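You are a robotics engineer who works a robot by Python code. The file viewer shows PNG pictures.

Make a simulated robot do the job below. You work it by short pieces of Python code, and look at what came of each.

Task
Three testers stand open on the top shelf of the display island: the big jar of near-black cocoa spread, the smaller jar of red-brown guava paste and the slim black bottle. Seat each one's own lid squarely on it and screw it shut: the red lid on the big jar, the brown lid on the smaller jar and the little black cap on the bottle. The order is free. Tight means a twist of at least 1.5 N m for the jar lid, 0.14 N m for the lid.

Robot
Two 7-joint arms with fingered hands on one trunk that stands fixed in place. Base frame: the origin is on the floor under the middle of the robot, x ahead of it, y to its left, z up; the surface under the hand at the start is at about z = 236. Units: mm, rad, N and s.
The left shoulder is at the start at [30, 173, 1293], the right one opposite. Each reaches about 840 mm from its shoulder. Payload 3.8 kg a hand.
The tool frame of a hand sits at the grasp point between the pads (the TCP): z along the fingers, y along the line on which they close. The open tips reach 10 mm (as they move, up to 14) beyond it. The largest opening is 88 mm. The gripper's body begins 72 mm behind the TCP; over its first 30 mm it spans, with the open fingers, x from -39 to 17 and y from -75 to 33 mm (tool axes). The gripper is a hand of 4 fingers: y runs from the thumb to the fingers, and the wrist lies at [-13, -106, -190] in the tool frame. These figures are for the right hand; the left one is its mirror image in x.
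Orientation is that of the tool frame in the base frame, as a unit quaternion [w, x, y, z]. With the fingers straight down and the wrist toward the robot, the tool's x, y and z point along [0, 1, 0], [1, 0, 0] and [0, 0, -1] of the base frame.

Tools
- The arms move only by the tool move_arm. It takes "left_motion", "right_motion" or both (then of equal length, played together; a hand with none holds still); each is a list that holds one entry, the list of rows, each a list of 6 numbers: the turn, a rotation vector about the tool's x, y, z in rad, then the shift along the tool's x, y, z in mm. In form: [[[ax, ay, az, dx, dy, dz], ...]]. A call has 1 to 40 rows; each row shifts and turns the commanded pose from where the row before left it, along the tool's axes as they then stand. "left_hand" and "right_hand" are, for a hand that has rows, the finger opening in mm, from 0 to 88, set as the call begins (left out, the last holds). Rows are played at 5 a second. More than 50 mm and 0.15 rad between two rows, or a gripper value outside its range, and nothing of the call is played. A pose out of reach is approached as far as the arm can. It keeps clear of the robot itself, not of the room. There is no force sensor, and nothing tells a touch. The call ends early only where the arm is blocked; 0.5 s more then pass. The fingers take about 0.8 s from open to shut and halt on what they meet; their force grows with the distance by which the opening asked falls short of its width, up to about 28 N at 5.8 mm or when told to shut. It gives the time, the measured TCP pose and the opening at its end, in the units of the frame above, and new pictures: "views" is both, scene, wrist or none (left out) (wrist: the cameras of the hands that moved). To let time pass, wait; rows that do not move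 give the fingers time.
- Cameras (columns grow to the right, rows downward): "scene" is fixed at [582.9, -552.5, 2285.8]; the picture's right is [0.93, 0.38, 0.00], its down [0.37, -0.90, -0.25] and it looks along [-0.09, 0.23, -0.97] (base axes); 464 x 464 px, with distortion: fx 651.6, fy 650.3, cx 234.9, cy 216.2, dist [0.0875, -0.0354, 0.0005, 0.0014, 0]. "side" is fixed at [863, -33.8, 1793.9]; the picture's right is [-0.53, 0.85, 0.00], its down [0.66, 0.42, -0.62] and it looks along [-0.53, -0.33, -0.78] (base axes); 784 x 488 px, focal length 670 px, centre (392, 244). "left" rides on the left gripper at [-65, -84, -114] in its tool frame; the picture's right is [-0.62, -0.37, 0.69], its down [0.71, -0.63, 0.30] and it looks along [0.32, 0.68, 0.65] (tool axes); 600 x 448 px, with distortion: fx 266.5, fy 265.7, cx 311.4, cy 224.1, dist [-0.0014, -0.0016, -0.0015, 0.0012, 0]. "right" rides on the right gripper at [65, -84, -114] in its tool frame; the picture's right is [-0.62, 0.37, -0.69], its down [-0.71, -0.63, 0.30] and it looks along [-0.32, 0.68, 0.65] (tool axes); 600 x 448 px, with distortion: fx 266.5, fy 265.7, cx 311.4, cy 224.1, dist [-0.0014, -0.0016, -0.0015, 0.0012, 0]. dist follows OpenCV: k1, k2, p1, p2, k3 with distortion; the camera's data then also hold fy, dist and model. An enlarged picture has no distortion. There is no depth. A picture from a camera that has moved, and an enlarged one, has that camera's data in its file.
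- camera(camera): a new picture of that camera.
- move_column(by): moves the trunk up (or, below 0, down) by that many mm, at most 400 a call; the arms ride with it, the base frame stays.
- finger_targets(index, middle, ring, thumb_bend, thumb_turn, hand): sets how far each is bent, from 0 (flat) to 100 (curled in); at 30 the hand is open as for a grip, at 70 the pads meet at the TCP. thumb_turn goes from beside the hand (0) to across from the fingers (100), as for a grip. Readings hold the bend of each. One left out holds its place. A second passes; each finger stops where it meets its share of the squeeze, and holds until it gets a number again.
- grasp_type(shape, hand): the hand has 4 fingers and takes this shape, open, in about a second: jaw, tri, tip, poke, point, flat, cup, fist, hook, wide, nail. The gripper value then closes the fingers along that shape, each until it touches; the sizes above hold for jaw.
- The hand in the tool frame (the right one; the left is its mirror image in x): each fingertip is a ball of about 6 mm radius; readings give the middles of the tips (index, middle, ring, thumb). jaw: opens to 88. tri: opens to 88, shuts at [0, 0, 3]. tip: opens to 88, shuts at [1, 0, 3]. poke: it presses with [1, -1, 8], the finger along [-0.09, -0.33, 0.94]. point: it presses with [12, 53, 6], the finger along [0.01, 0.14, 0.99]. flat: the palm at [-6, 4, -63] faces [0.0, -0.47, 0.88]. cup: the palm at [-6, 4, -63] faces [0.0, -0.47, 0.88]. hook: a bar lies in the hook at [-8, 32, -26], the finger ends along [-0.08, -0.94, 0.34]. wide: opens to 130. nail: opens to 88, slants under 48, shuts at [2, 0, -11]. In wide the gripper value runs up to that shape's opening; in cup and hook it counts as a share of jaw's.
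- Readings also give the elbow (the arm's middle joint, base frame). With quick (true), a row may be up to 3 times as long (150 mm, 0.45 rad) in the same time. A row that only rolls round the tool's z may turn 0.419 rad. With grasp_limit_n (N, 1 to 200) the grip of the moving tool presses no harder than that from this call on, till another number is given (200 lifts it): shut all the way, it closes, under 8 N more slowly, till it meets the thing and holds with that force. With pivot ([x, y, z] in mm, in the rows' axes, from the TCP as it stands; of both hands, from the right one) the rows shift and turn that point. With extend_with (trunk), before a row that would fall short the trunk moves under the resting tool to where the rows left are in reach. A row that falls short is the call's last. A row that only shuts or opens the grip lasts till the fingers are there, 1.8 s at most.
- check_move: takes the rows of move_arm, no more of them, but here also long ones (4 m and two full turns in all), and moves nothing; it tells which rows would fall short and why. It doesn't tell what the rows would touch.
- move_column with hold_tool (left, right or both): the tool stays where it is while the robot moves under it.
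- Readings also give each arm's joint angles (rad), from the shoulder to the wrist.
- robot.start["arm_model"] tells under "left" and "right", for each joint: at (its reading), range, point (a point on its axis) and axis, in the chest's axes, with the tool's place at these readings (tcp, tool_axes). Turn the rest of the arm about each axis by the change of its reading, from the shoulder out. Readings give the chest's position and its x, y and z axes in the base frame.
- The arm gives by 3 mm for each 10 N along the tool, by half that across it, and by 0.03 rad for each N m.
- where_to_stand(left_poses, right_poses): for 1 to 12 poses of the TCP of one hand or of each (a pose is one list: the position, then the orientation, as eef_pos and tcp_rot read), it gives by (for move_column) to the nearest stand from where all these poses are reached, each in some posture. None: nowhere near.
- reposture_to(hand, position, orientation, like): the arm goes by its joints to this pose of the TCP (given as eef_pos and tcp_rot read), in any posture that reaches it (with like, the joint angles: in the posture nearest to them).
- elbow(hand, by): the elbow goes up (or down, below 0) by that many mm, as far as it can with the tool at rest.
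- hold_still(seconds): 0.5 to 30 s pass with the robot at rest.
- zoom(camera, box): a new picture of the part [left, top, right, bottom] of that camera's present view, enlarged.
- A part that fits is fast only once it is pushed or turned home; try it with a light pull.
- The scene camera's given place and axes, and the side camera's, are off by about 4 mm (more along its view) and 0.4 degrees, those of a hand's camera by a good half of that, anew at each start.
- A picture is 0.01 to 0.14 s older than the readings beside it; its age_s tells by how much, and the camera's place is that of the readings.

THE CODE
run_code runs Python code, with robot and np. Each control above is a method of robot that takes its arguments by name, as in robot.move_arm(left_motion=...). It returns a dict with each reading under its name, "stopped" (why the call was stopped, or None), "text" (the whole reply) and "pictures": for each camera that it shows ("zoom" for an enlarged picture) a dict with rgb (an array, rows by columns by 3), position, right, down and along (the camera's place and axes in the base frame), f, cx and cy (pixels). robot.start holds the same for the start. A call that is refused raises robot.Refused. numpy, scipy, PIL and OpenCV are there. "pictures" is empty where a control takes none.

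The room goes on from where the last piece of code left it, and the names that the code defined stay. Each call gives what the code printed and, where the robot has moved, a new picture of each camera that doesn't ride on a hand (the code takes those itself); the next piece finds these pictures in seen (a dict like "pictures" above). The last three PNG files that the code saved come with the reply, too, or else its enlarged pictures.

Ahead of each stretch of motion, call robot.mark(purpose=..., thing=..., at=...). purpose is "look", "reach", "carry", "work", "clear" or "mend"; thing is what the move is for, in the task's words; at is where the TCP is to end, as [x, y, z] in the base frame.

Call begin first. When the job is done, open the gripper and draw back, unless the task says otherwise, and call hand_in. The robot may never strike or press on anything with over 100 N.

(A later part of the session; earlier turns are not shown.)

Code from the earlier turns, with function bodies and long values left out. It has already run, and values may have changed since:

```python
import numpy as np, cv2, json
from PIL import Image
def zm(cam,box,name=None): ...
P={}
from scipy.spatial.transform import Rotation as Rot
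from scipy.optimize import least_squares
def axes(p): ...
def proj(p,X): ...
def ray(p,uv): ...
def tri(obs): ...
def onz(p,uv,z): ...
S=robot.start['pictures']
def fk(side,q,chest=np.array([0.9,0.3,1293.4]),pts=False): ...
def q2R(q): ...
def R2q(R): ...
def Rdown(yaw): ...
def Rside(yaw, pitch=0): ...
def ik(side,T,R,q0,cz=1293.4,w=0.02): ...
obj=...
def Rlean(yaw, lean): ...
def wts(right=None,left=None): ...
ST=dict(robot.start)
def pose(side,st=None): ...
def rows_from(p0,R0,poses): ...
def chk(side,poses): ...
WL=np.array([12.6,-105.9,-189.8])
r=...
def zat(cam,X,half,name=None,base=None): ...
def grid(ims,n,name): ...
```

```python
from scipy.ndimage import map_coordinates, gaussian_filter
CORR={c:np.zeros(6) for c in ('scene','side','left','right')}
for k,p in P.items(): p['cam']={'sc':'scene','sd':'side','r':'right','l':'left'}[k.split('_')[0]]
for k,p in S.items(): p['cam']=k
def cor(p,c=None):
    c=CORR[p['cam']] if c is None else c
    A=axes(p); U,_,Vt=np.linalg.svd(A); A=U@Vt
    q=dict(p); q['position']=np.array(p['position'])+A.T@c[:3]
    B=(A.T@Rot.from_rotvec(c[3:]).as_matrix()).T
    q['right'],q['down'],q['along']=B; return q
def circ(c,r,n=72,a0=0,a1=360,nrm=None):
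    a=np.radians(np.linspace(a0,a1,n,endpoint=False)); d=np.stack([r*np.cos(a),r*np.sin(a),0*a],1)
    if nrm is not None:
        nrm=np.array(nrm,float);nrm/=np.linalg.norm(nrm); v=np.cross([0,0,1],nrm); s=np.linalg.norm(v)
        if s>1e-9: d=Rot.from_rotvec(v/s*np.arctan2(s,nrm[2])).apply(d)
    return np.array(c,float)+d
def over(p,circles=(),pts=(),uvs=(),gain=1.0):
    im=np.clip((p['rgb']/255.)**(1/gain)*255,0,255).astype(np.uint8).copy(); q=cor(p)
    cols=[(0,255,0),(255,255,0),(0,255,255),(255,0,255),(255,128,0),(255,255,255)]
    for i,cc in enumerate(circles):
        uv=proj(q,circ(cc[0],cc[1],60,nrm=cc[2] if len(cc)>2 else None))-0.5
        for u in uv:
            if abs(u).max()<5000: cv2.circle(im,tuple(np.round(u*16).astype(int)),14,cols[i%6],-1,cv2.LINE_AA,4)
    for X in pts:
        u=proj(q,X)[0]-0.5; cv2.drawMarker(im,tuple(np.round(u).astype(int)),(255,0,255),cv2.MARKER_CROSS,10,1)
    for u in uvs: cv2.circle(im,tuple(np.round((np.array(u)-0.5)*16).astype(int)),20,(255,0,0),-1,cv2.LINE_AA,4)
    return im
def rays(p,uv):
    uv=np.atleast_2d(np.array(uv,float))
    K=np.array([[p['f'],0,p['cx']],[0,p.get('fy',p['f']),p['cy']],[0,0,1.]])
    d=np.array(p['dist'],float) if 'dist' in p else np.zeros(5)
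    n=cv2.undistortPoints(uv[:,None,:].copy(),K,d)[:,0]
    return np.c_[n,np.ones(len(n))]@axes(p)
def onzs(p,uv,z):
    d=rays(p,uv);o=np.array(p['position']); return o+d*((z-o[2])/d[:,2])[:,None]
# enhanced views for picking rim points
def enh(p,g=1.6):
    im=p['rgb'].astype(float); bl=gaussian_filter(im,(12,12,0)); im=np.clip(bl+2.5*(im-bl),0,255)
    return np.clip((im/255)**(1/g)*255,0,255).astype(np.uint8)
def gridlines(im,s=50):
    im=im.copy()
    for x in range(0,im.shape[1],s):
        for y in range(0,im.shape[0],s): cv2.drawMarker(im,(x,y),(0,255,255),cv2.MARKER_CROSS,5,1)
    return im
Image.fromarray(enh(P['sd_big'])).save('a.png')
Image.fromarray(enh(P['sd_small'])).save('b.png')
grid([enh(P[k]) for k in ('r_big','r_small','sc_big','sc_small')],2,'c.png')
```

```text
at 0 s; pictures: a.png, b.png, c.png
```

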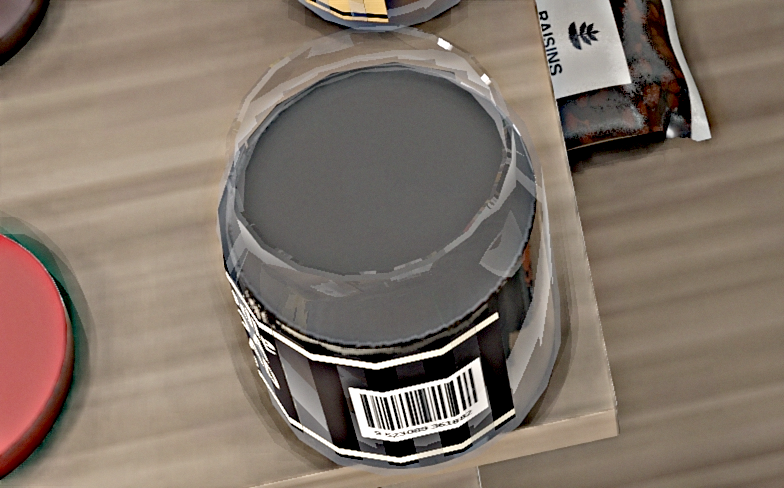

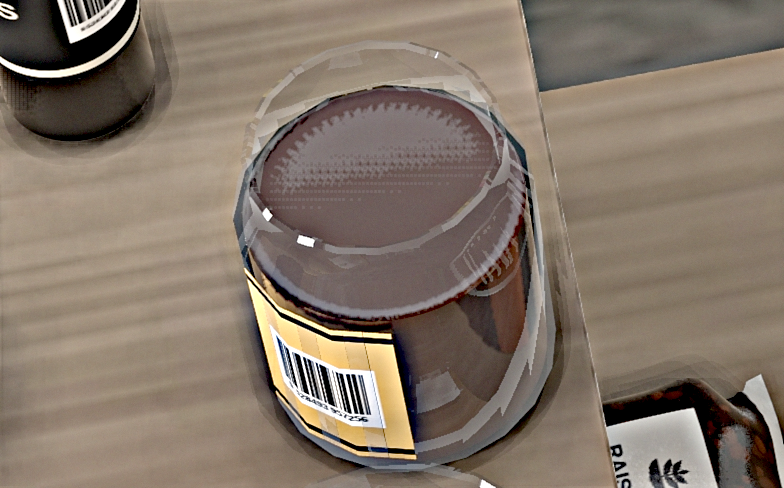

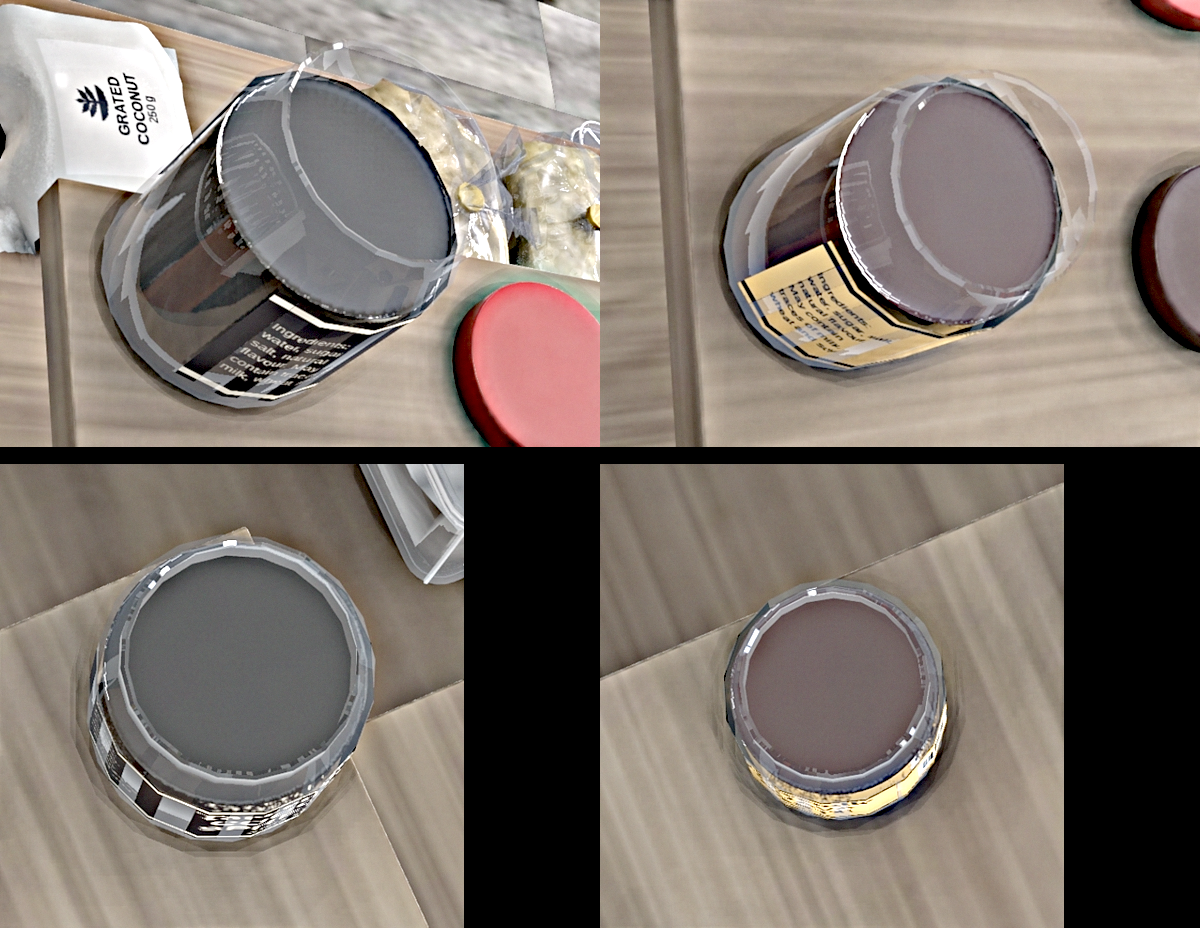

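```python
CO=[]  # circle observations: (picture key, circle id, uv array)
PO=[]  # point observations: (picture key, point id, uv)
P['scene0']=S['scene'];P['side0']=S['side'];P['right0']=S['right'];P['left0']=S['left']
CO+=[('sd_big','big',[(443,44),(486,79),(400,31),(340,33),(290,58),(250,100),(233,150),(234,200),(258,247),(310,273),(370,279),(430,264),(480,230),(510,180),(512,130)]),
('sd_small','small',[(437,56),(380,45),(320,56),(275,90),(250,140),(251,180),(267,214),(305,241),(360,250),(420,241),(465,213),(497,172),(500,120),(475,80)]),
('r_big','big',[(338,46),(308,61),(294,85),(286,118),(297,165),(325,210),(365,245),(405,261),(445,262),(495,190),(470,130),(420,78),(380,55)]),
('r_small','small',[(322,104),(301,135),(294,175),(303,220),(330,262),(370,288),(415,290),(455,270),(493,190),(482,145),(455,105),(415,80),(370,76)]),
('sc_big','big',[(230,79),(165,107),(152,121),(125,160),(119,210),(137,258),(175,298),(225,316),(280,308),(330,280),(358,225),(356,165),(330,118),(285,88)]),
('sc_small','small',[(212,128),(150,180),(139,215),(146,262),(178,298),(225,314),(275,306),(312,272),(329,220),(318,175),(290,142),(250,125)])]
CI=dict(big=[600.5,-337.3,1067,38.],small=[494.3,-427,1045,31.],red=[688,-450,967,42.],brown=[588.5,-536,967,35.],cap=[500,-610,970,13.],bot=[475,-553,1104,10.])
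def fit1(key,cid,uv,c0=None):
    p=cor(P[key]);c0=c0 or CI[cid]; X=onzs(p,uv,c0[2])
    s=least_squares(lambda v:np.linalg.norm(X[:,:2]-v[:2],axis=1)-v[2],[c0[0],c0[1],c0[3]],loss='soft_l1',f_scale=0.3); return s.x.round(1),np.abs(s.fun).mean().round(2)
for k,c,uv in CO: print(k,c,fit1(k,c,uv))
def edges(p,c,r,w=2.5,mode='grad',sig=1.0,n=72,nrm=None,chan=None,sign=0,amask=None):
    q=cor(p); im=gaussian_filter(p['rgb'].astype(float),(sig,sig,0)); out=[];ds=np.linspace(-w,w,61)
    U=np.stack([proj(q,circ(c,r+d,n,nrm=nrm)) for d in ds],1)-0.5
    H,W=im.shape[:2]
    for i in range(n):
        if amask is not None and not amask(i*360/n): continue
        u=U[i]
        if u.min()<2 or u[:,0].max()>W-3 or u[:,1].max()>H-3: continue
        v=np.stack([map_coordinates(im[:,:,k],[u[:,1],u[:,0]],order=1) for k in range(3)],1)
        if chan is not None: v=(v@np.array(chan,float))[:,None]
        if mode=='grad':
            g=np.gradient(v,axis=0); g=np.linalg.norm(g,axis=1) if sign==0 else sign*g.sum(1)
        else:
            g=gaussian_filter(v.sum(1),4)-gaussian_filter(v.sum(1),12)
        j=int(np.argmax(g[2:-2]))+2
        if 3<j<57: out.append(u[j]+0.5)
    return np.array(out)
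ims=[]
E={}
for key,cid in [('sc_red','red'),('sd_red','red'),('r_red','red'),('sc_brown','brown'),('sd_brown','brown'),('r_brown','brown')]:
    c=CI[cid]; ims.append(over(P[key],[(c[:3],c[3]),([c[0],c[1],953],c[3])],gain=1.4))
grid(ims,3,'a.png')
```

```text
sd_big big (array([ 599.3, -336.9,   38.2]), np.float64(0.53))
sd_small small (array([ 492.6, -426.9,   29.9]), np.float64(0.32))
r_big big (array([ 606.9, -337.6,   36.5]), np.float64(0.65))
r_small small (array([ 497.3, -427.5,   29.8]), np.float64(0.38))
sc_big big (array([ 602.1, -338.2,   38.1]), np.float64(0.37))
sc_small small (array([ 496.4, -428.7,   30.3]), np.float64(0.24))
at 0 s; pictures: none, as the robot has not moved
```

```python
ims=[]
for key,cid in [('sc_red','red'),('sd_red','red'),('r_red','red'),('sc_brown','brown'),('sd_brown','brown'),('r_brown','brown')]:
    c=CI[cid]; ims.append(over(P[key],[(c[:3],c[3]),([c[0],c[1],953],c[3])],gain=1.4))
grid(ims,2,'g1.png')
P['r_shelfL']=zat('right',[352,-507,953],38,base=S['right']);P['r_shelfL']['cam']='right'
P['sd_shelfL']=zat('side',[352,-507,953],41,base=S['side']);P['sd_shelfL']['cam']='side'
P['sc_shelfL']=zat('scene',[352,-507,953],39,base=S['scene']);P['sc_shelfL']['cam']='scene'
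P['l_shelfR']=zat('left',[588,-272,953],38,base=S['left']);P['l_shelfR']['cam']='left'
grid([P[k]['rgb'] for k in ('r_shelfL','sd_shelfL','sc_shelfL','l_shelfR')],2,'g2.png')
```

```text
at 0 s; pictures: g1.png, g2.png
```

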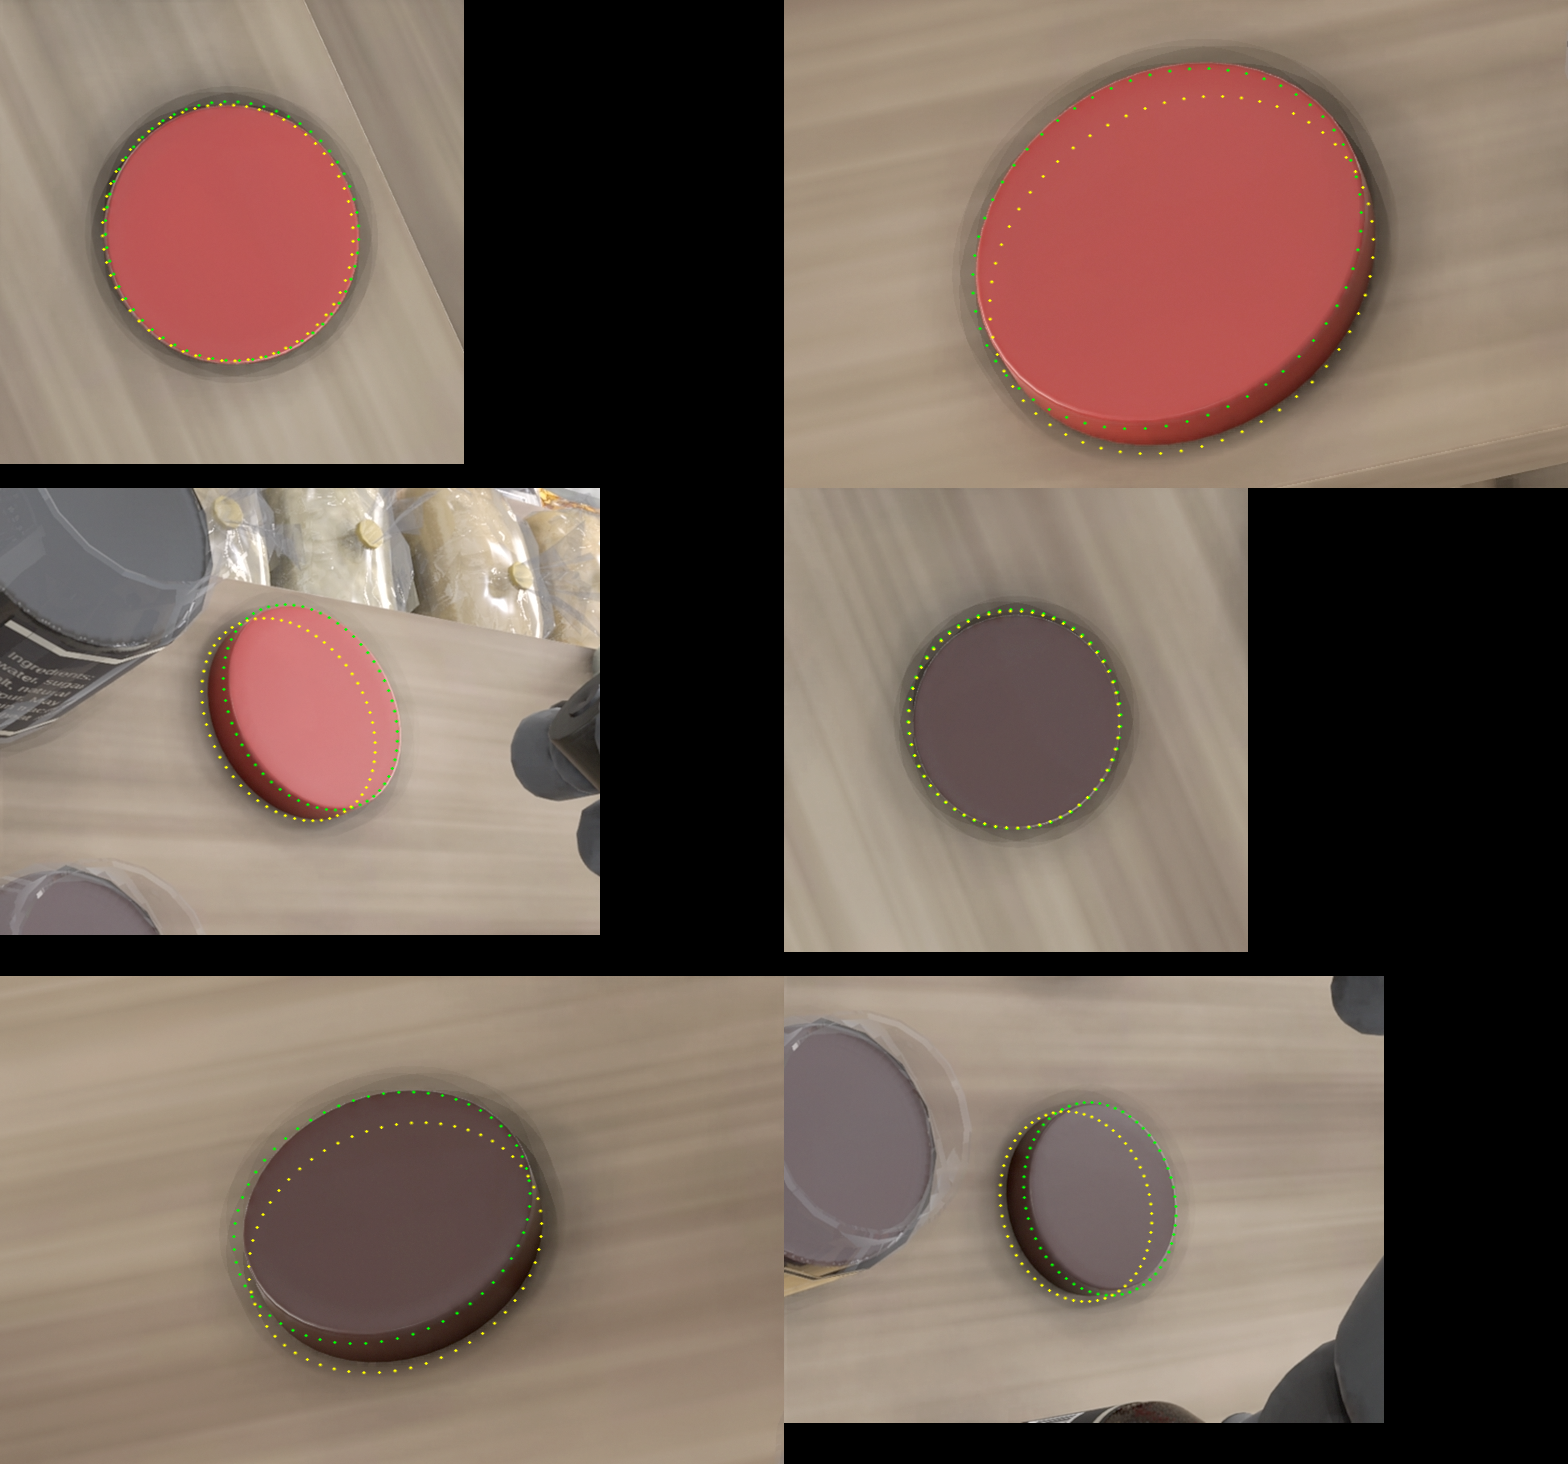

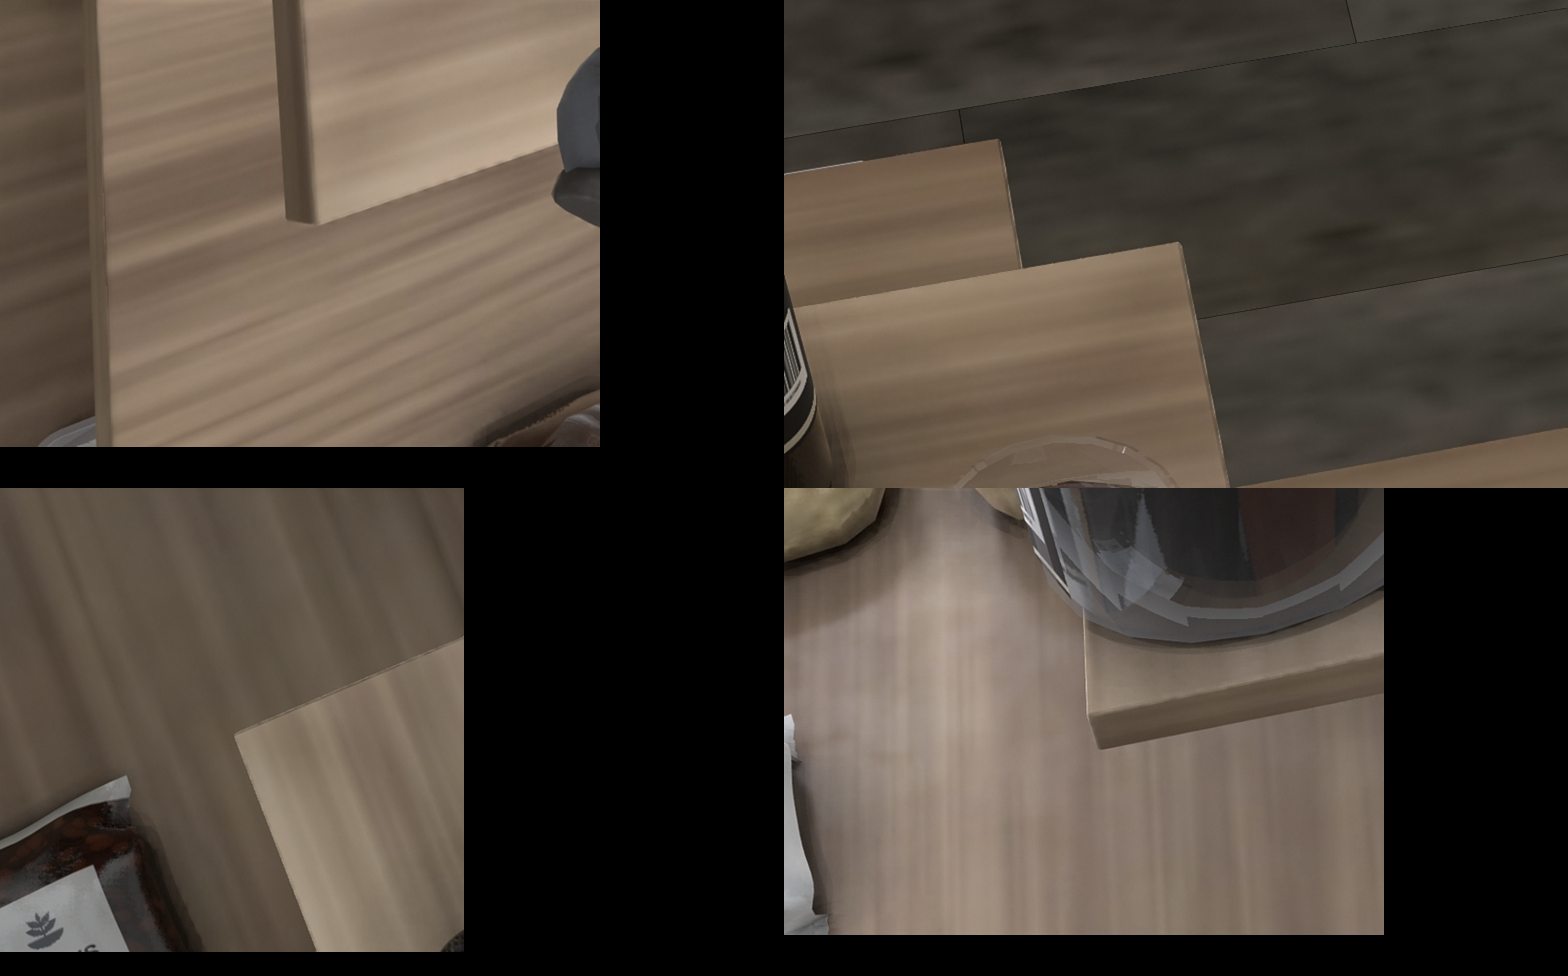

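```python
def sil(p,c,r,z0,z1,n=72):
    q=cor(p); uv=np.vstack([proj(q,circ([c[0],c[1],z0],r,180)),proj(q,circ([c[0],c[1],z1],r,180))])
    h=cv2.convexHull(uv.astype(np.float32))[:,0].astype(float); h=np.vstack([h,h[:1]])
    s=np.r_[0,np.cumsum(np.linalg.norm(np.diff(h,axis=0),axis=1))]; t=np.linspace(0,s[-1],n,endpoint=False)
    f=lambda t:np.stack([np.interp(t%s[-1],s,h[:,0]),np.interp(t%s[-1],s,h[:,1])],1)
    u=f(t); tg=f(t+2)-f(t-2); nr=np.stack([tg[:,1],-tg[:,0]],1); nr/=np.linalg.norm(nr,axis=1)[:,None]
    nr*=np.sign(((u-u.mean(0))*nr).sum(1))[:,None]; return u,nr
def feat(p,kind):
    im=gaussian_filter(p['rgb'].astype(float),(0.8,0.8,0))+3
    if kind=='red': return (im[:,:,0]-im[:,:,1])/(im[:,:,0]+im[:,:,1])
    if kind=='dark': return -im[:,:,1]
def siledges(p,c,r,z0,z1,kind,w=12,n=72):
    u,nr=sil(p,c,r,z0,z1,n); F=feat(p,kind); ds=np.linspace(-w,w,4*w+1); out=[];H,W=F.shape
    for a,b in zip(u,nr):
        L=a+ds[:,None]*b-0.5
        if L.min()<2 or L[:,0].max()>W-3 or L[:,1].max()>H-3: continue
        v=map_coordinates(F,[L[:,1],L[:,0]],order=1); g=-np.gradient(v); j=int(np.argmax(g))
        if 1<j<len(ds)-2: out.append(L[j]+0.5)
    return np.array(out)
def cylres(q,uv,c,r,z0,z1):
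    d=rays(q,uv);o=np.array(q['position']); A=o+d*((z0-o[2])/d[:,2])[:,None];B=o+d*((z1-o[2])/d[:,2])[:,None]
    a=A[:,:2]-c[:2];e=(B-A)[:,:2]; t=np.clip(-(a*e).sum(1)/((e*e).sum(1)+1e-9),0,1); v=a+t[:,None]*e; n=np.linalg.norm(v,axis=1)
    dn=d/np.linalg.norm(d,axis=1)[:,None]; cs=((v/n[:,None])*dn[:,:2]).sum(1)
    return (n-r)*np.abs(dn[:,2])/np.sqrt(dn[:,2]**2+cs**2)
SO=[];ims=[]
for key,cid in [('sc_red','red'),('sd_red','red'),('r_red','red'),('sc_brown','brown'),('sd_brown','brown'),('r_brown','brown'),('sc_bot','cap'),('sd_bot','cap')]:
    c=CI[cid]; uv=siledges(P[key],c,c[3]-0.7,954,c[2],'red' if cid=='red' else 'dark',w=14); SO.append((key,cid,uv)); ims.append(over(P[key],uvs=uv,gain=1.4))
grid(ims,2,'g1.png')
PO=[('r_shelfL','cL',(316,224)),('sd_shelfL','cL',(1180-784,243)),('sc_shelfL','cL',(235,736-488)),
('l_shelfR','cR',(1088-784,714-488)),('r_big','cR',(58,179)),('sd_big','cR',(615,407)),('sc_big','cR',(247,63))]
CO+=[('sc_bot','bot',edges(P['sc_bot'],[476.9,-554.2,1104],10.0,w=1.5,mode='ridge',n=36)),('sd_bot','bot',edges(P['sd_bot'],[473.9,-552.3,1104],10.0,w=1.5,mode='ridge',n=36))]
grid([over(P[k],uvs=uv,gain=2) for k,c,uv in CO[-2:]],2,'g2.png')
```

```text
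at 0 s; pictures: g1.png, g2.png
```

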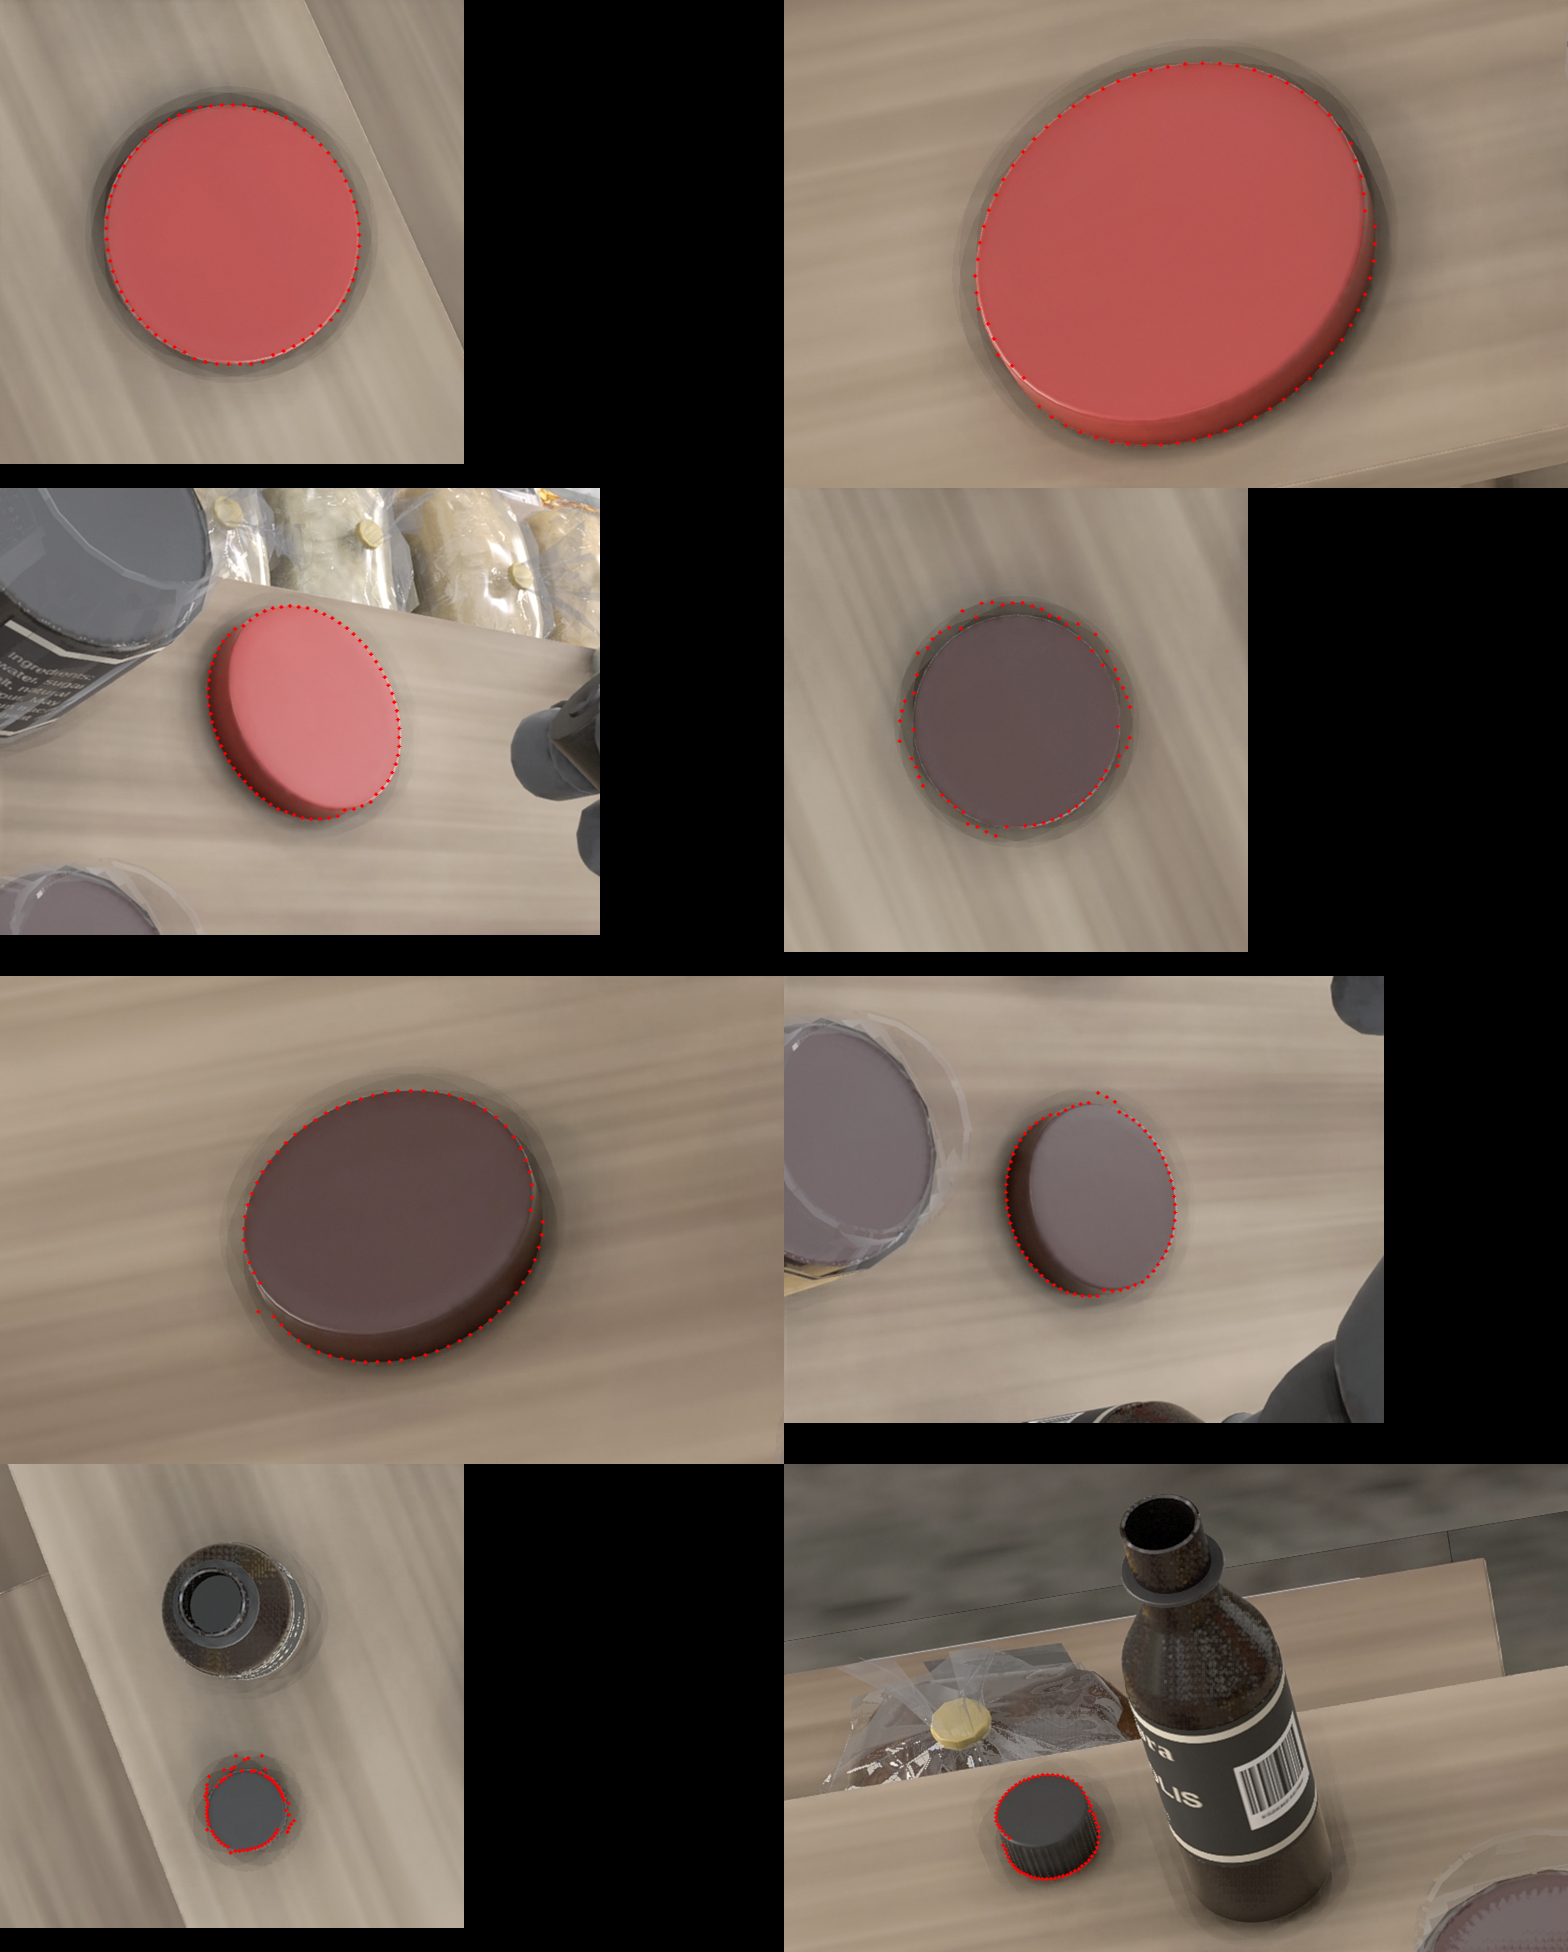

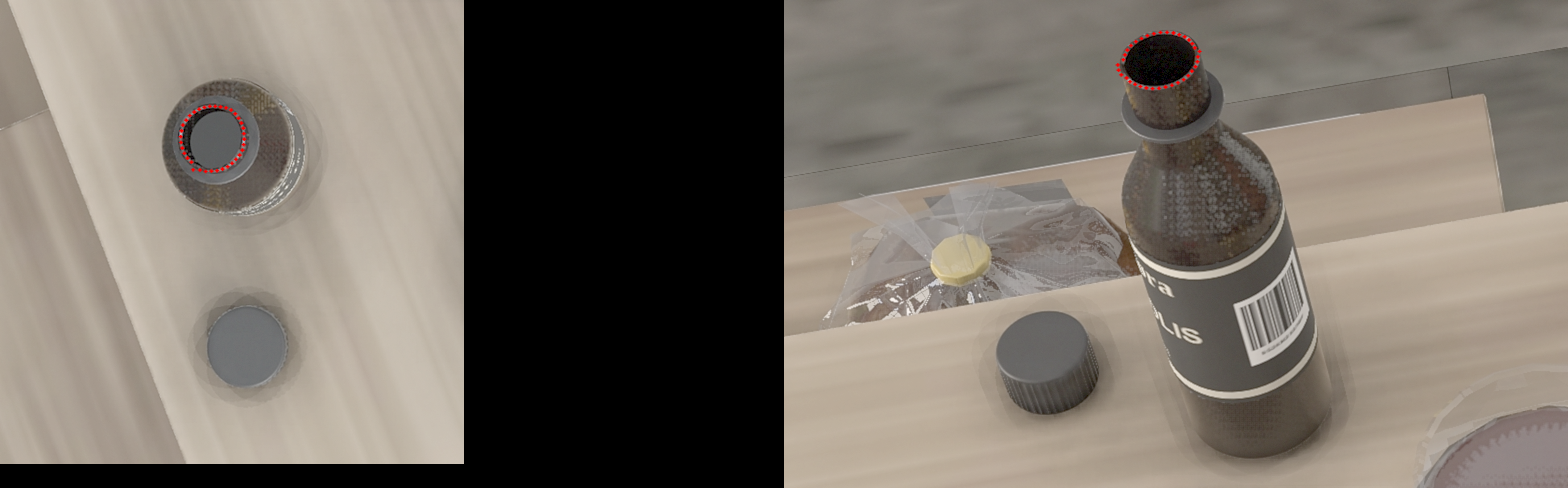

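```python
_feat=feat
def feat(p,kind):
    im=gaussian_filter(p['rgb'].astype(float),(1.2,1.2,0))+3
    if kind=='blue': return (im[:,:,2]-im[:,:,1])/(im[:,:,2]+im[:,:,1])
    if kind=='grey': return (im[:,:,2]-im[:,:,0])/(im[:,:,2]+im[:,:,0])
    return _feat(p,kind)
c=CI['brown'];SO[3]=('sc_brown','brown',siledges(P['sc_brown'],c,34.3,954,c[2],'blue',w=12))
c=CI['cap'];SO[6]=('sc_bot','cap',siledges(P['sc_bot'],[501.2,-611],13,954,c[2],'grey',w=10))
PT=dict(cL=[352,-507,954.],cR=[588,-272,954.]); ZT=[954.]
CAMS=['scene','side','left','right']
SIG=dict(scene=[2.5,2.5,4,.005,.005,.005],side=[2.5,2.5,4,.005,.005,.005],left=[1.5,1.5,2.2,.003,.003,.003],right=[1.5,1.5,2.2,.003,.003,.003])
def BA(verbose=True):
    cids=sorted({c for _,c,_ in CO}|{c for _,c,_ in SO}); pids=sorted({c for _,c,_ in PO})
    grp=sorted({(P[k]['cam'],tuple(np.round(P[k]['position'],1))) for k,_,_ in CO+SO+PO if P[k]['cam'] in('left','right')})
    x0=np.r_[np.concatenate([CORR[c] for c in CAMS]),ZT[0],np.concatenate([CI[c] for c in cids]),np.concatenate([PT[c] for c in pids]),np.zeros(6*len(grp))]
    def unpack(x):
        C={c:x[6*i:6*i+6] for i,c in enumerate(CAMS)};zt=x[24];k=25
        ci={c:x[k+4*i:k+4*i+4] for i,c in enumerate(cids)};k+=4*len(cids)
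        pt={c:x[k+3*i:k+3*i+3] for i,c in enumerate(pids)};k+=3*len(pids)
        g={c:x[k+6*i:k+6*i+6] for i,c in enumerate(grp)}
        return C,zt,ci,pt,g
    def rob(r,s=1.0): return np.sign(r)*np.sqrt(2*s*s*(np.sqrt(1+(r/s)**2)-1))
    def f(x,det=False):
        C,zt,ci,pt,g=unpack(x);out=[];nm=[];Q={}
        def getq(k):
            if k not in Q:
                p=P[k]; c=C[p['cam']].copy()
                if p['cam'] in('left','right'): c=c+g[(p['cam'],tuple(np.round(p['position'],1)))]
                Q[k]=cor(p,c)
            return Q[k]
        for k,c,uv in CO:
            v=ci[c];r=cylres(getq(k),uv,v,v[3],v[2],v[2]+1e-3); out.append(rob(r/0.3)*np.sqrt(6/len(r)));nm.append((k,c,np.median(abs(r))))
        for k,c,uv in SO:
            v=ci[c];r=cylres(getq(k),uv,v,v[3],zt,v[2]); out.append(rob(r/0.2)*np.sqrt(8/len(r)));nm.append((k,c,np.median(abs(r))))
        for k,c,uv in PO:
            q=getq(k);r=(proj(q,pt[c])[0]-uv)*np.linalg.norm(pt[c]-q['position'])/q['f']; out.append(rob(r/0.5));nm.append((k,c,np.linalg.norm(r)))
        for c in('cL','cR'): out.append([(pt[c][2]-zt)/0.5])
        for c in CAMS: out.append(C[c]/SIG[c])
        for c in grp: out.append(g[c]/[.3,.3,.3,.001,.001,.001])
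        return nm if det else np.concatenate(out)
    s=least_squares(f,x0,x_scale='jac'); C,zt,ci,pt,g=unpack(s.x)
    sd=unpack(np.sqrt(np.diag(np.linalg.pinv(s.jac.T@s.jac))))
    for c in CAMS: CORR[c]=C[c].copy()
    ZT[0]=float(zt)
    for c in cids: CI[c]=[float(v) for v in ci[c]]
    for c in pids: PT[c]=[float(v) for v in pt[c]]
    if verbose:
        for c in CAMS: print(c,C[c][:3].round(1),np.degrees(C[c][3:]).round(2))
        print('shelf z',round(zt,1),'+-',round(sd[1],1))
        for c in cids: print(c,ci[c].round(1),'+-',sd[2][c].round(1))
        for c in pids: print(c,pt[c].round(1))
        print([(a,b,round(float(v),2)) for a,b,v in f(s.x,True)])
BA()
```

```text
scene [ 1.9 -0.8  2.2] [ 0.14 -0.07  0.23]
side [-3.2  1.1  2.8] [ 0.13  0.17 -0.18]
left [-0.2 -0.4  0. ] [ 0.04 -0.02 -0.04]
right [-0.5  0.4 -3.4] [ 0.22  0.02 -0.05]
shelf z 958.7 +- 2.8
big [ 601.1 -335.2 1074.    37.3] +- [1.7 1.5 2.3 0.2]
bot [ 475.  -550.3 1106.5    9.4] +- [1.6 1.8 2.3 0.1]
brown [ 587.1 -532.7  971.1   33.9] +- [1.8 1.9 2.7 0.1]
cap [ 498.7 -606.8  973.3   12.8] +- [1.8 2.1 2.8 0.1]
red [ 686.1 -447.6  971.9   41.4] +- [2.  1.8 2.7 0.2]
small [ 494.4 -424.9 1049.4   29.8] +- [1.6 1.6 2.4 0.2]
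cL [ 351.8 -506.1  958.3]
cR [ 586.9 -270.8  958.4]
[('sd_big', 'big', 0.34), ('sd_small', 'small', 0.34), ('r_big', 'big', 0.69), ('r_small', 'small', 0.14), ('sc_big', 'big', 0.28), ('sc_small', 'small', 0.56), ('sc_bot', 'bot', 0.12), ('sd_bot', 'bot', 0.08), ('sc_red', 'red', 0.33), ('sd_red', 'red', 0.1), ('r_red', 'red', 0.12), ('sc_brown', 'brown', 0.14), ('sd_brown', 'brown', 0.05), ('r_brown', 'brown', 0.1), ('sc_bot', 'cap', 0.15), ('sd_bot', 'cap', 0.09), ('r_shelfL', 'cL', 0.43), ('sd_shelfL', 'cL', 0.39), ('sc_shelfL', 'cL', 0.92), ('l_shelfR', 'cR', 0.04), ('r_big', 'cR', 0.72), ('sd_big', 'cR', 0.3), ('sc_big', 'cR', 0.55)]
at 0 s; pictures: none, as the robot has not moved
```

```python
zt=ZT[0]
def prof(c,L): return [([c[0],c[1],z],r) for r,z in L]
b=CI['big'];s_=CI['small'];bo=CI['bot']
Lb=[(38.5,b[2]),(38.5,b[2]-12),(45,b[2]-22),(45,zt+4)]
Ls=[(31,s_[2]),(31,s_[2]-12),(37,s_[2]-20),(37,zt+4)]
Lo=[(10.3,bo[2]),(13,bo[2]-15),(21,bo[2]-52),(21,zt+2)]
grid([over(P['sd_big'],prof(b,Lb),gain=1.5),over(P['r_big'],prof(b,Lb),gain=1.5),over(P['sd_small'],prof(s_,Ls),gain=1.5),over(P['r_small'],prof(s_,Ls),gain=1.5),over(P['sd_bot'],prof(bo,Lo),gain=1.8),over(P['l_big'],prof(b,Lb),gain=1.5)],2,'g1.png')
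```

```text
at 0 s; pictures: g1.png
```

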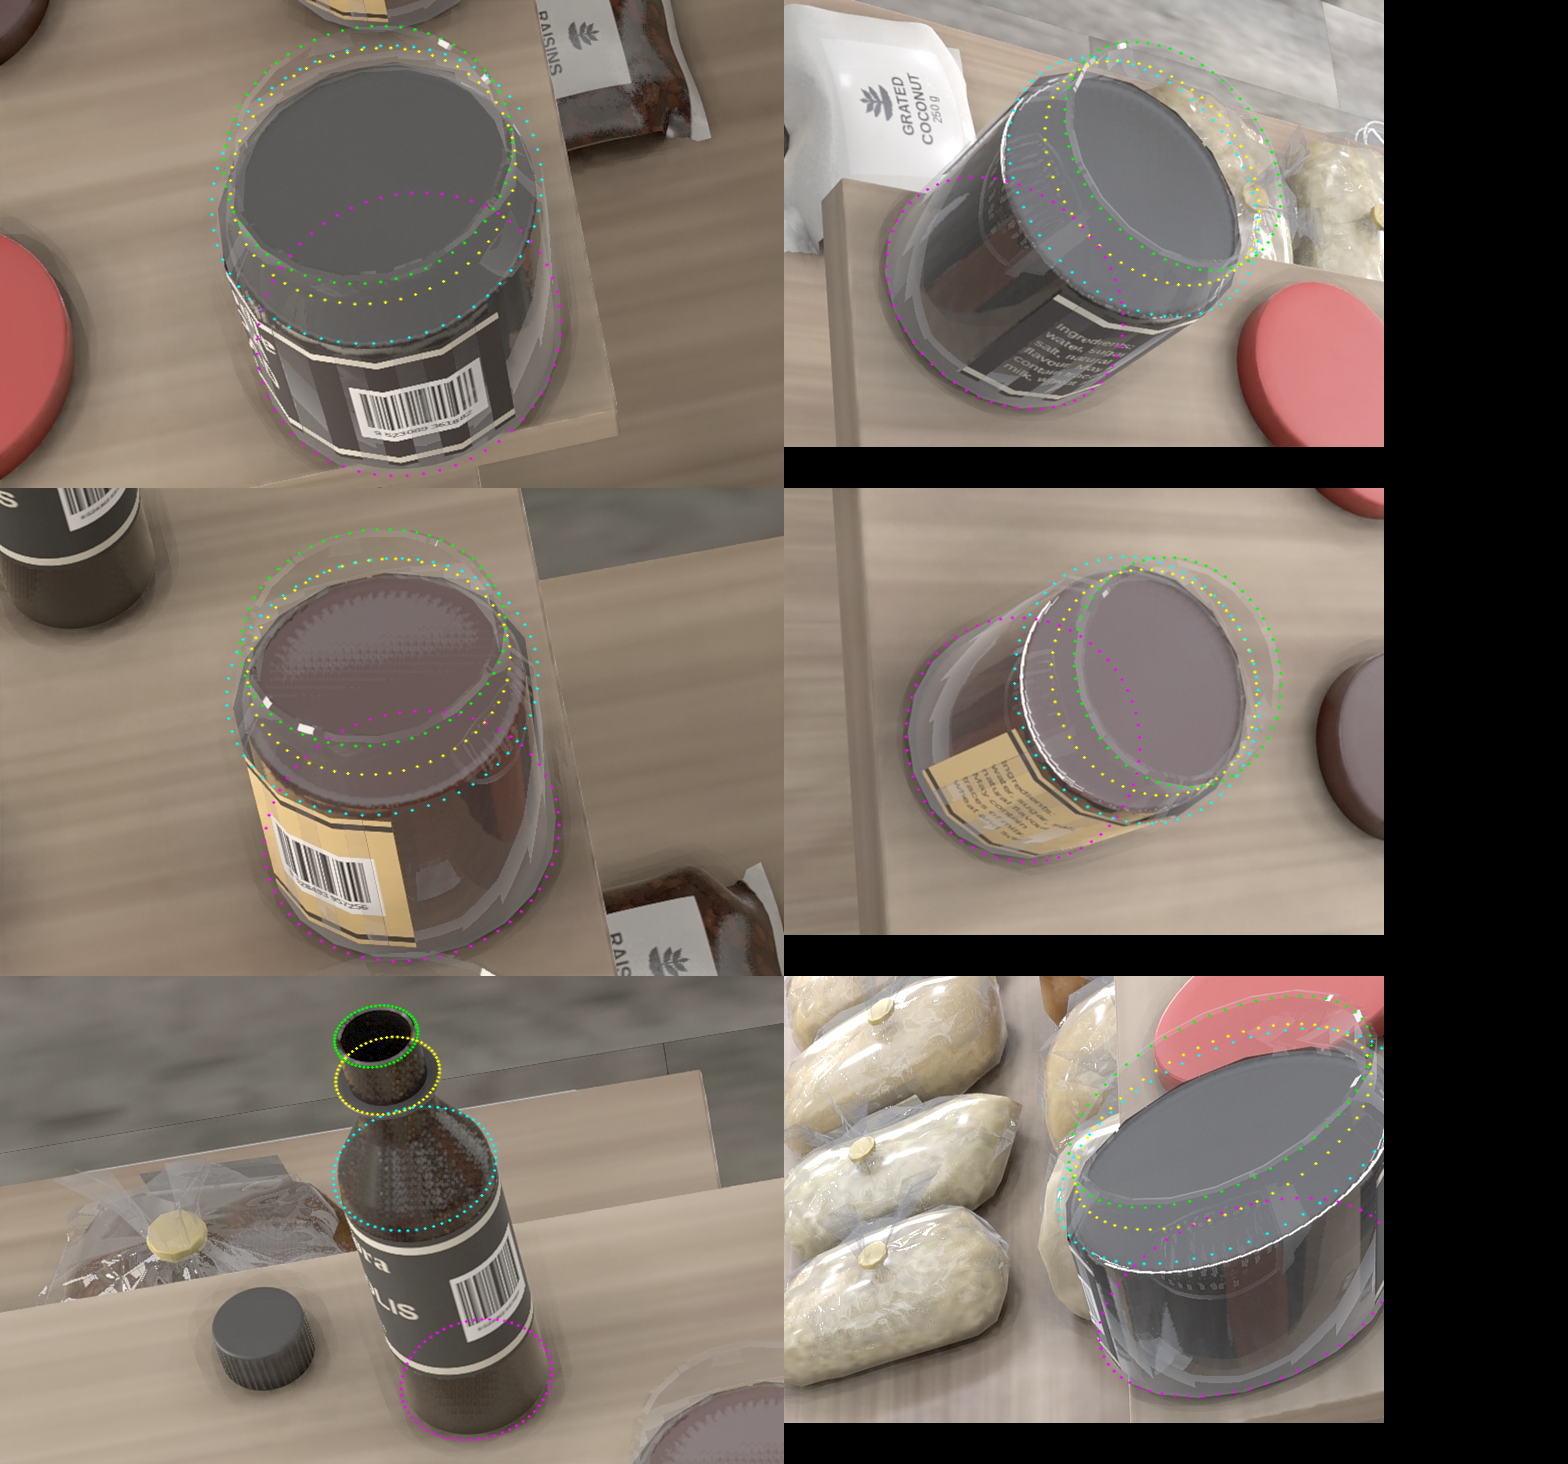

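```python
P['sd_L']=zm('side',[560,0,784,320]);P['sd_L']['cam']='side'
P['sc_R']=zm('scene',[10,110,190,290]);P['sc_R']['cam']='scene'
P['sd_L2']=zm('side',[620,15,784,175]);P['sd_L2']['cam']='side'
P['sc_L']=zm('scene',[170,0,320,100]);P['sc_L']['cam']='scene'
ax7=np.array([0,0.602,0.7985])
def handmodel(side,T,R):
    sx=1 if side=='right' else -1
    W=np.array([-12.6*sx,-105.9,-189.8]); cs=[]
    for d,r in ((0,50),(45,40),(70,40),(90,35)):
        cs.append((T+R@(W+ax7*d),r,R@ax7))
    pts=[T+R@np.array([65*sx,-84,-114.]),T,T+R@W]+[T+R@np.array(t) for t in ST[side+'_fingertips']]
    return cs,pts
ims=[]
for k,s in (('sd_L','left'),('sd_L2','left'),('sc_R','right'),('sc_L','left')):
    cs,pts=handmodel(s,*pose(s)); ims.append(over(P[k],cs,pts,gain=1.4))
grid(ims,2,'g1.png')
```

```text
at 0 s; pictures: g1.png
```

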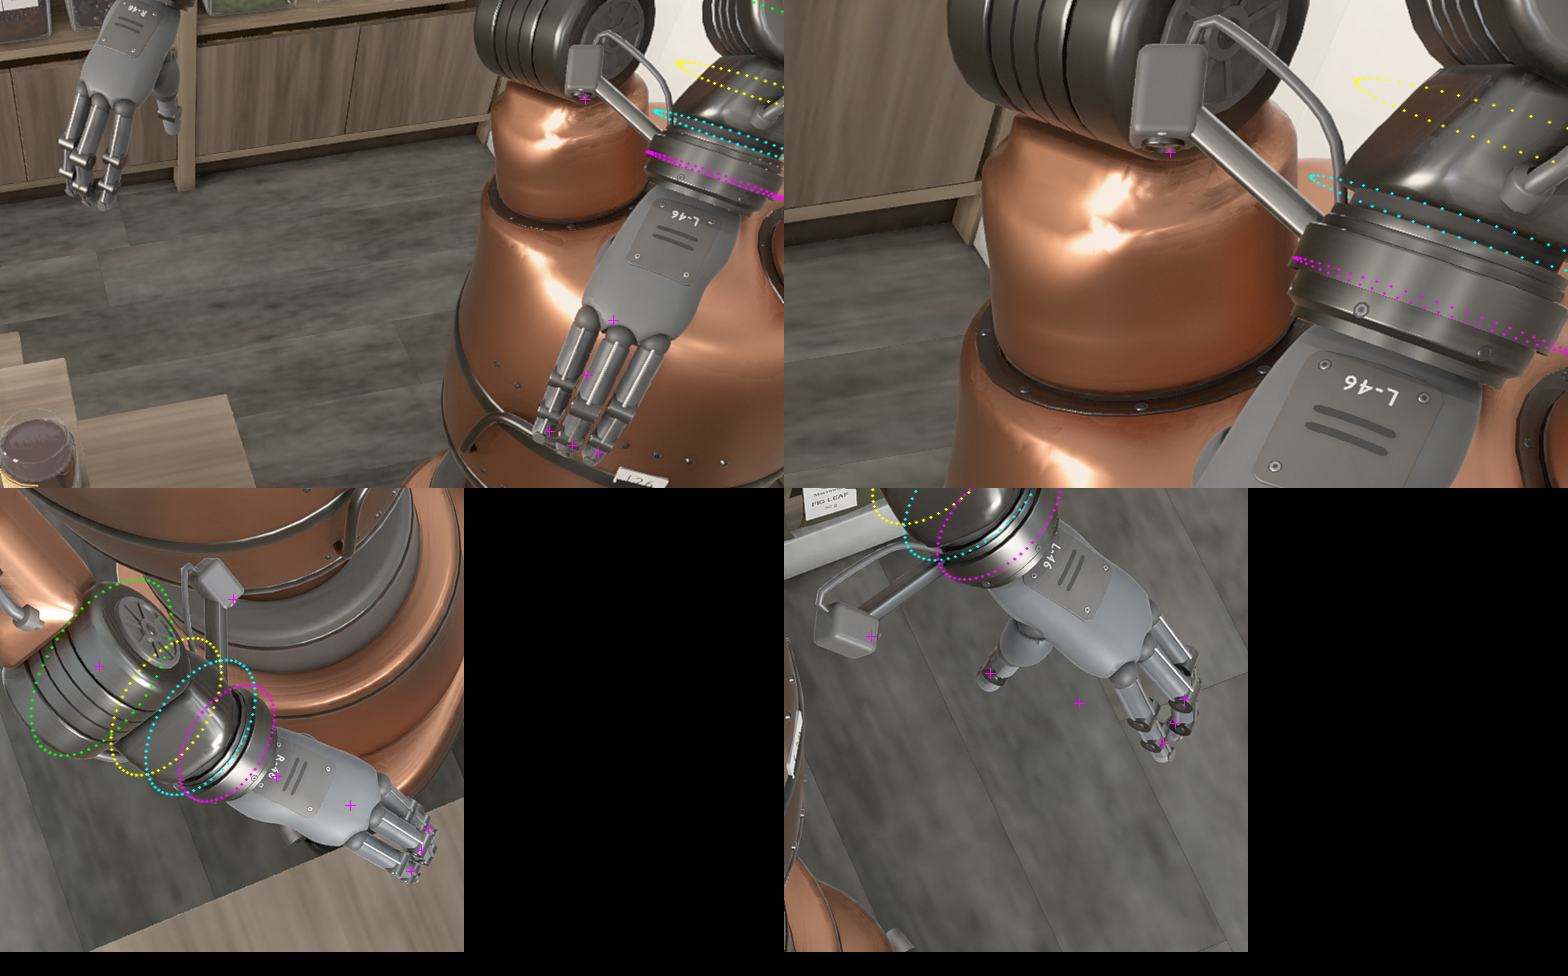

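```python
def chk2(Lp,Rp,dz=0):
    d=np.array([0,0,dz]);kw={}
    if Lp: kw['left_motion']=[rows_from(*pose('left'),[(np.array(p)+d,R) for p,R in Lp])]
    if Rp: kw['right_motion']=[rows_from(*pose('right'),[(np.array(p)+d,R) for p,R in Rp])]
    t=robot.check_move(**kw)['text']; return ' | '.join(l for l in t.split('\n') if 'fingertips' not in l)
zt=ZT[0]
for dz in (140,170):
  for yaw in (-42,-46,-50,-55):
    print(dz,yaw,chk2(None,[([686,-447.6,1100],Rdown(yaw)),([686,-447.6,966],Rdown(yaw))],dz)[:150])
dz=160
for n,zj,zl,ly in (('big',1005,1072,-70),('small',995,1047,-65)):
    c=CI[n]; Lh=([c[0],c[1],zj],Rside(ly,10)); Lpre=(np.array(Lh[0])-100*Lh[1][:,2],Lh[1])
    for seq in ([-30,0,20,40,50,60,70,80,90],[-30,-60,-80,-90,-100,-110,-120,-130,-140,-150]):
        Rp=[([c[0],c[1],zl+50],Rdown(-30))]+[([c[0],c[1],zl],Rdown(y)) for y in seq]
        Lp=[Lpre]+[Lh]*len(seq)
        print(n,seq,chk2(Lp,Rp,dz)[:400])
```

```text
140 -42 every row is in reach
140 -46 every row is in reach
140 -50 every row is in reach
140 -55 right hand would fall short: row 1 (row 1: the arm is stretched; short by 6.0 mm and 0.017 rad; another posture of the arm reaches the last pose; with
170 -42 right hand would fall short: row 1 (row 1: the arm is stretched; short by 5.0 mm and 0.017 rad; another posture of the arm reaches the last pose; with
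170 -46 right hand would fall short: row 1 (row 1: the arm is stretched; short by 7.0 mm and 0.017 rad; another posture of the arm reaches the last pose; with
170 -50 right hand would fall short: row 1 (row 1: the arm is stretched; short by 9.0 mm and 0.017 rad; another posture of the arm reaches the last pose; with
170 -55 right hand would fall short: row 1, 2 (row 1: the arm is stretched; short by 13.0 mm and 0.035 rad; another posture of the arm reaches the last pose; 
big [-30, 0, 20, 40, 50, 60, 70, 80, 90] right hand would fall short: row 9, 10 (row 9: the arm is stretched; short by 2.0 mm and 0.122 rad; no clear posture reaches the last pose from here; it does with the tool turned by [0.0, -0.524, 0.0] rad about the base axes; with extend_with the robot looks for a place from which the rows are in reach)
big [-30, -60, -80, -90, -100, -110, -120, -130, -140, -150] right hand would fall short: row 8, 9, 10, 11 (row 8: the arm would meet the other arm; short by 0.0 mm and 0.07 rad; no clear posture reaches the last pose from here; it does with the tool turned by [-0.14, -0.506, 0.0] rad about the base axes; with extend_with the robot looks for a place from which the rows are in reach)
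small [-30, 0, 20, 40, 50, 60, 70, 80, 90] every row is in reach
small [-30, -60, -80, -90, -100, -110, -120, -130, -140, -150] right hand would fall short: row 11 (row 11: the arm would meet the other arm; short by 0.0 mm and 0.14 rad; another posture of the arm reaches the last pose; with extend_with the robot looks for a place from which the rows are in reach)
at 0 s; pictures: scene, side
```

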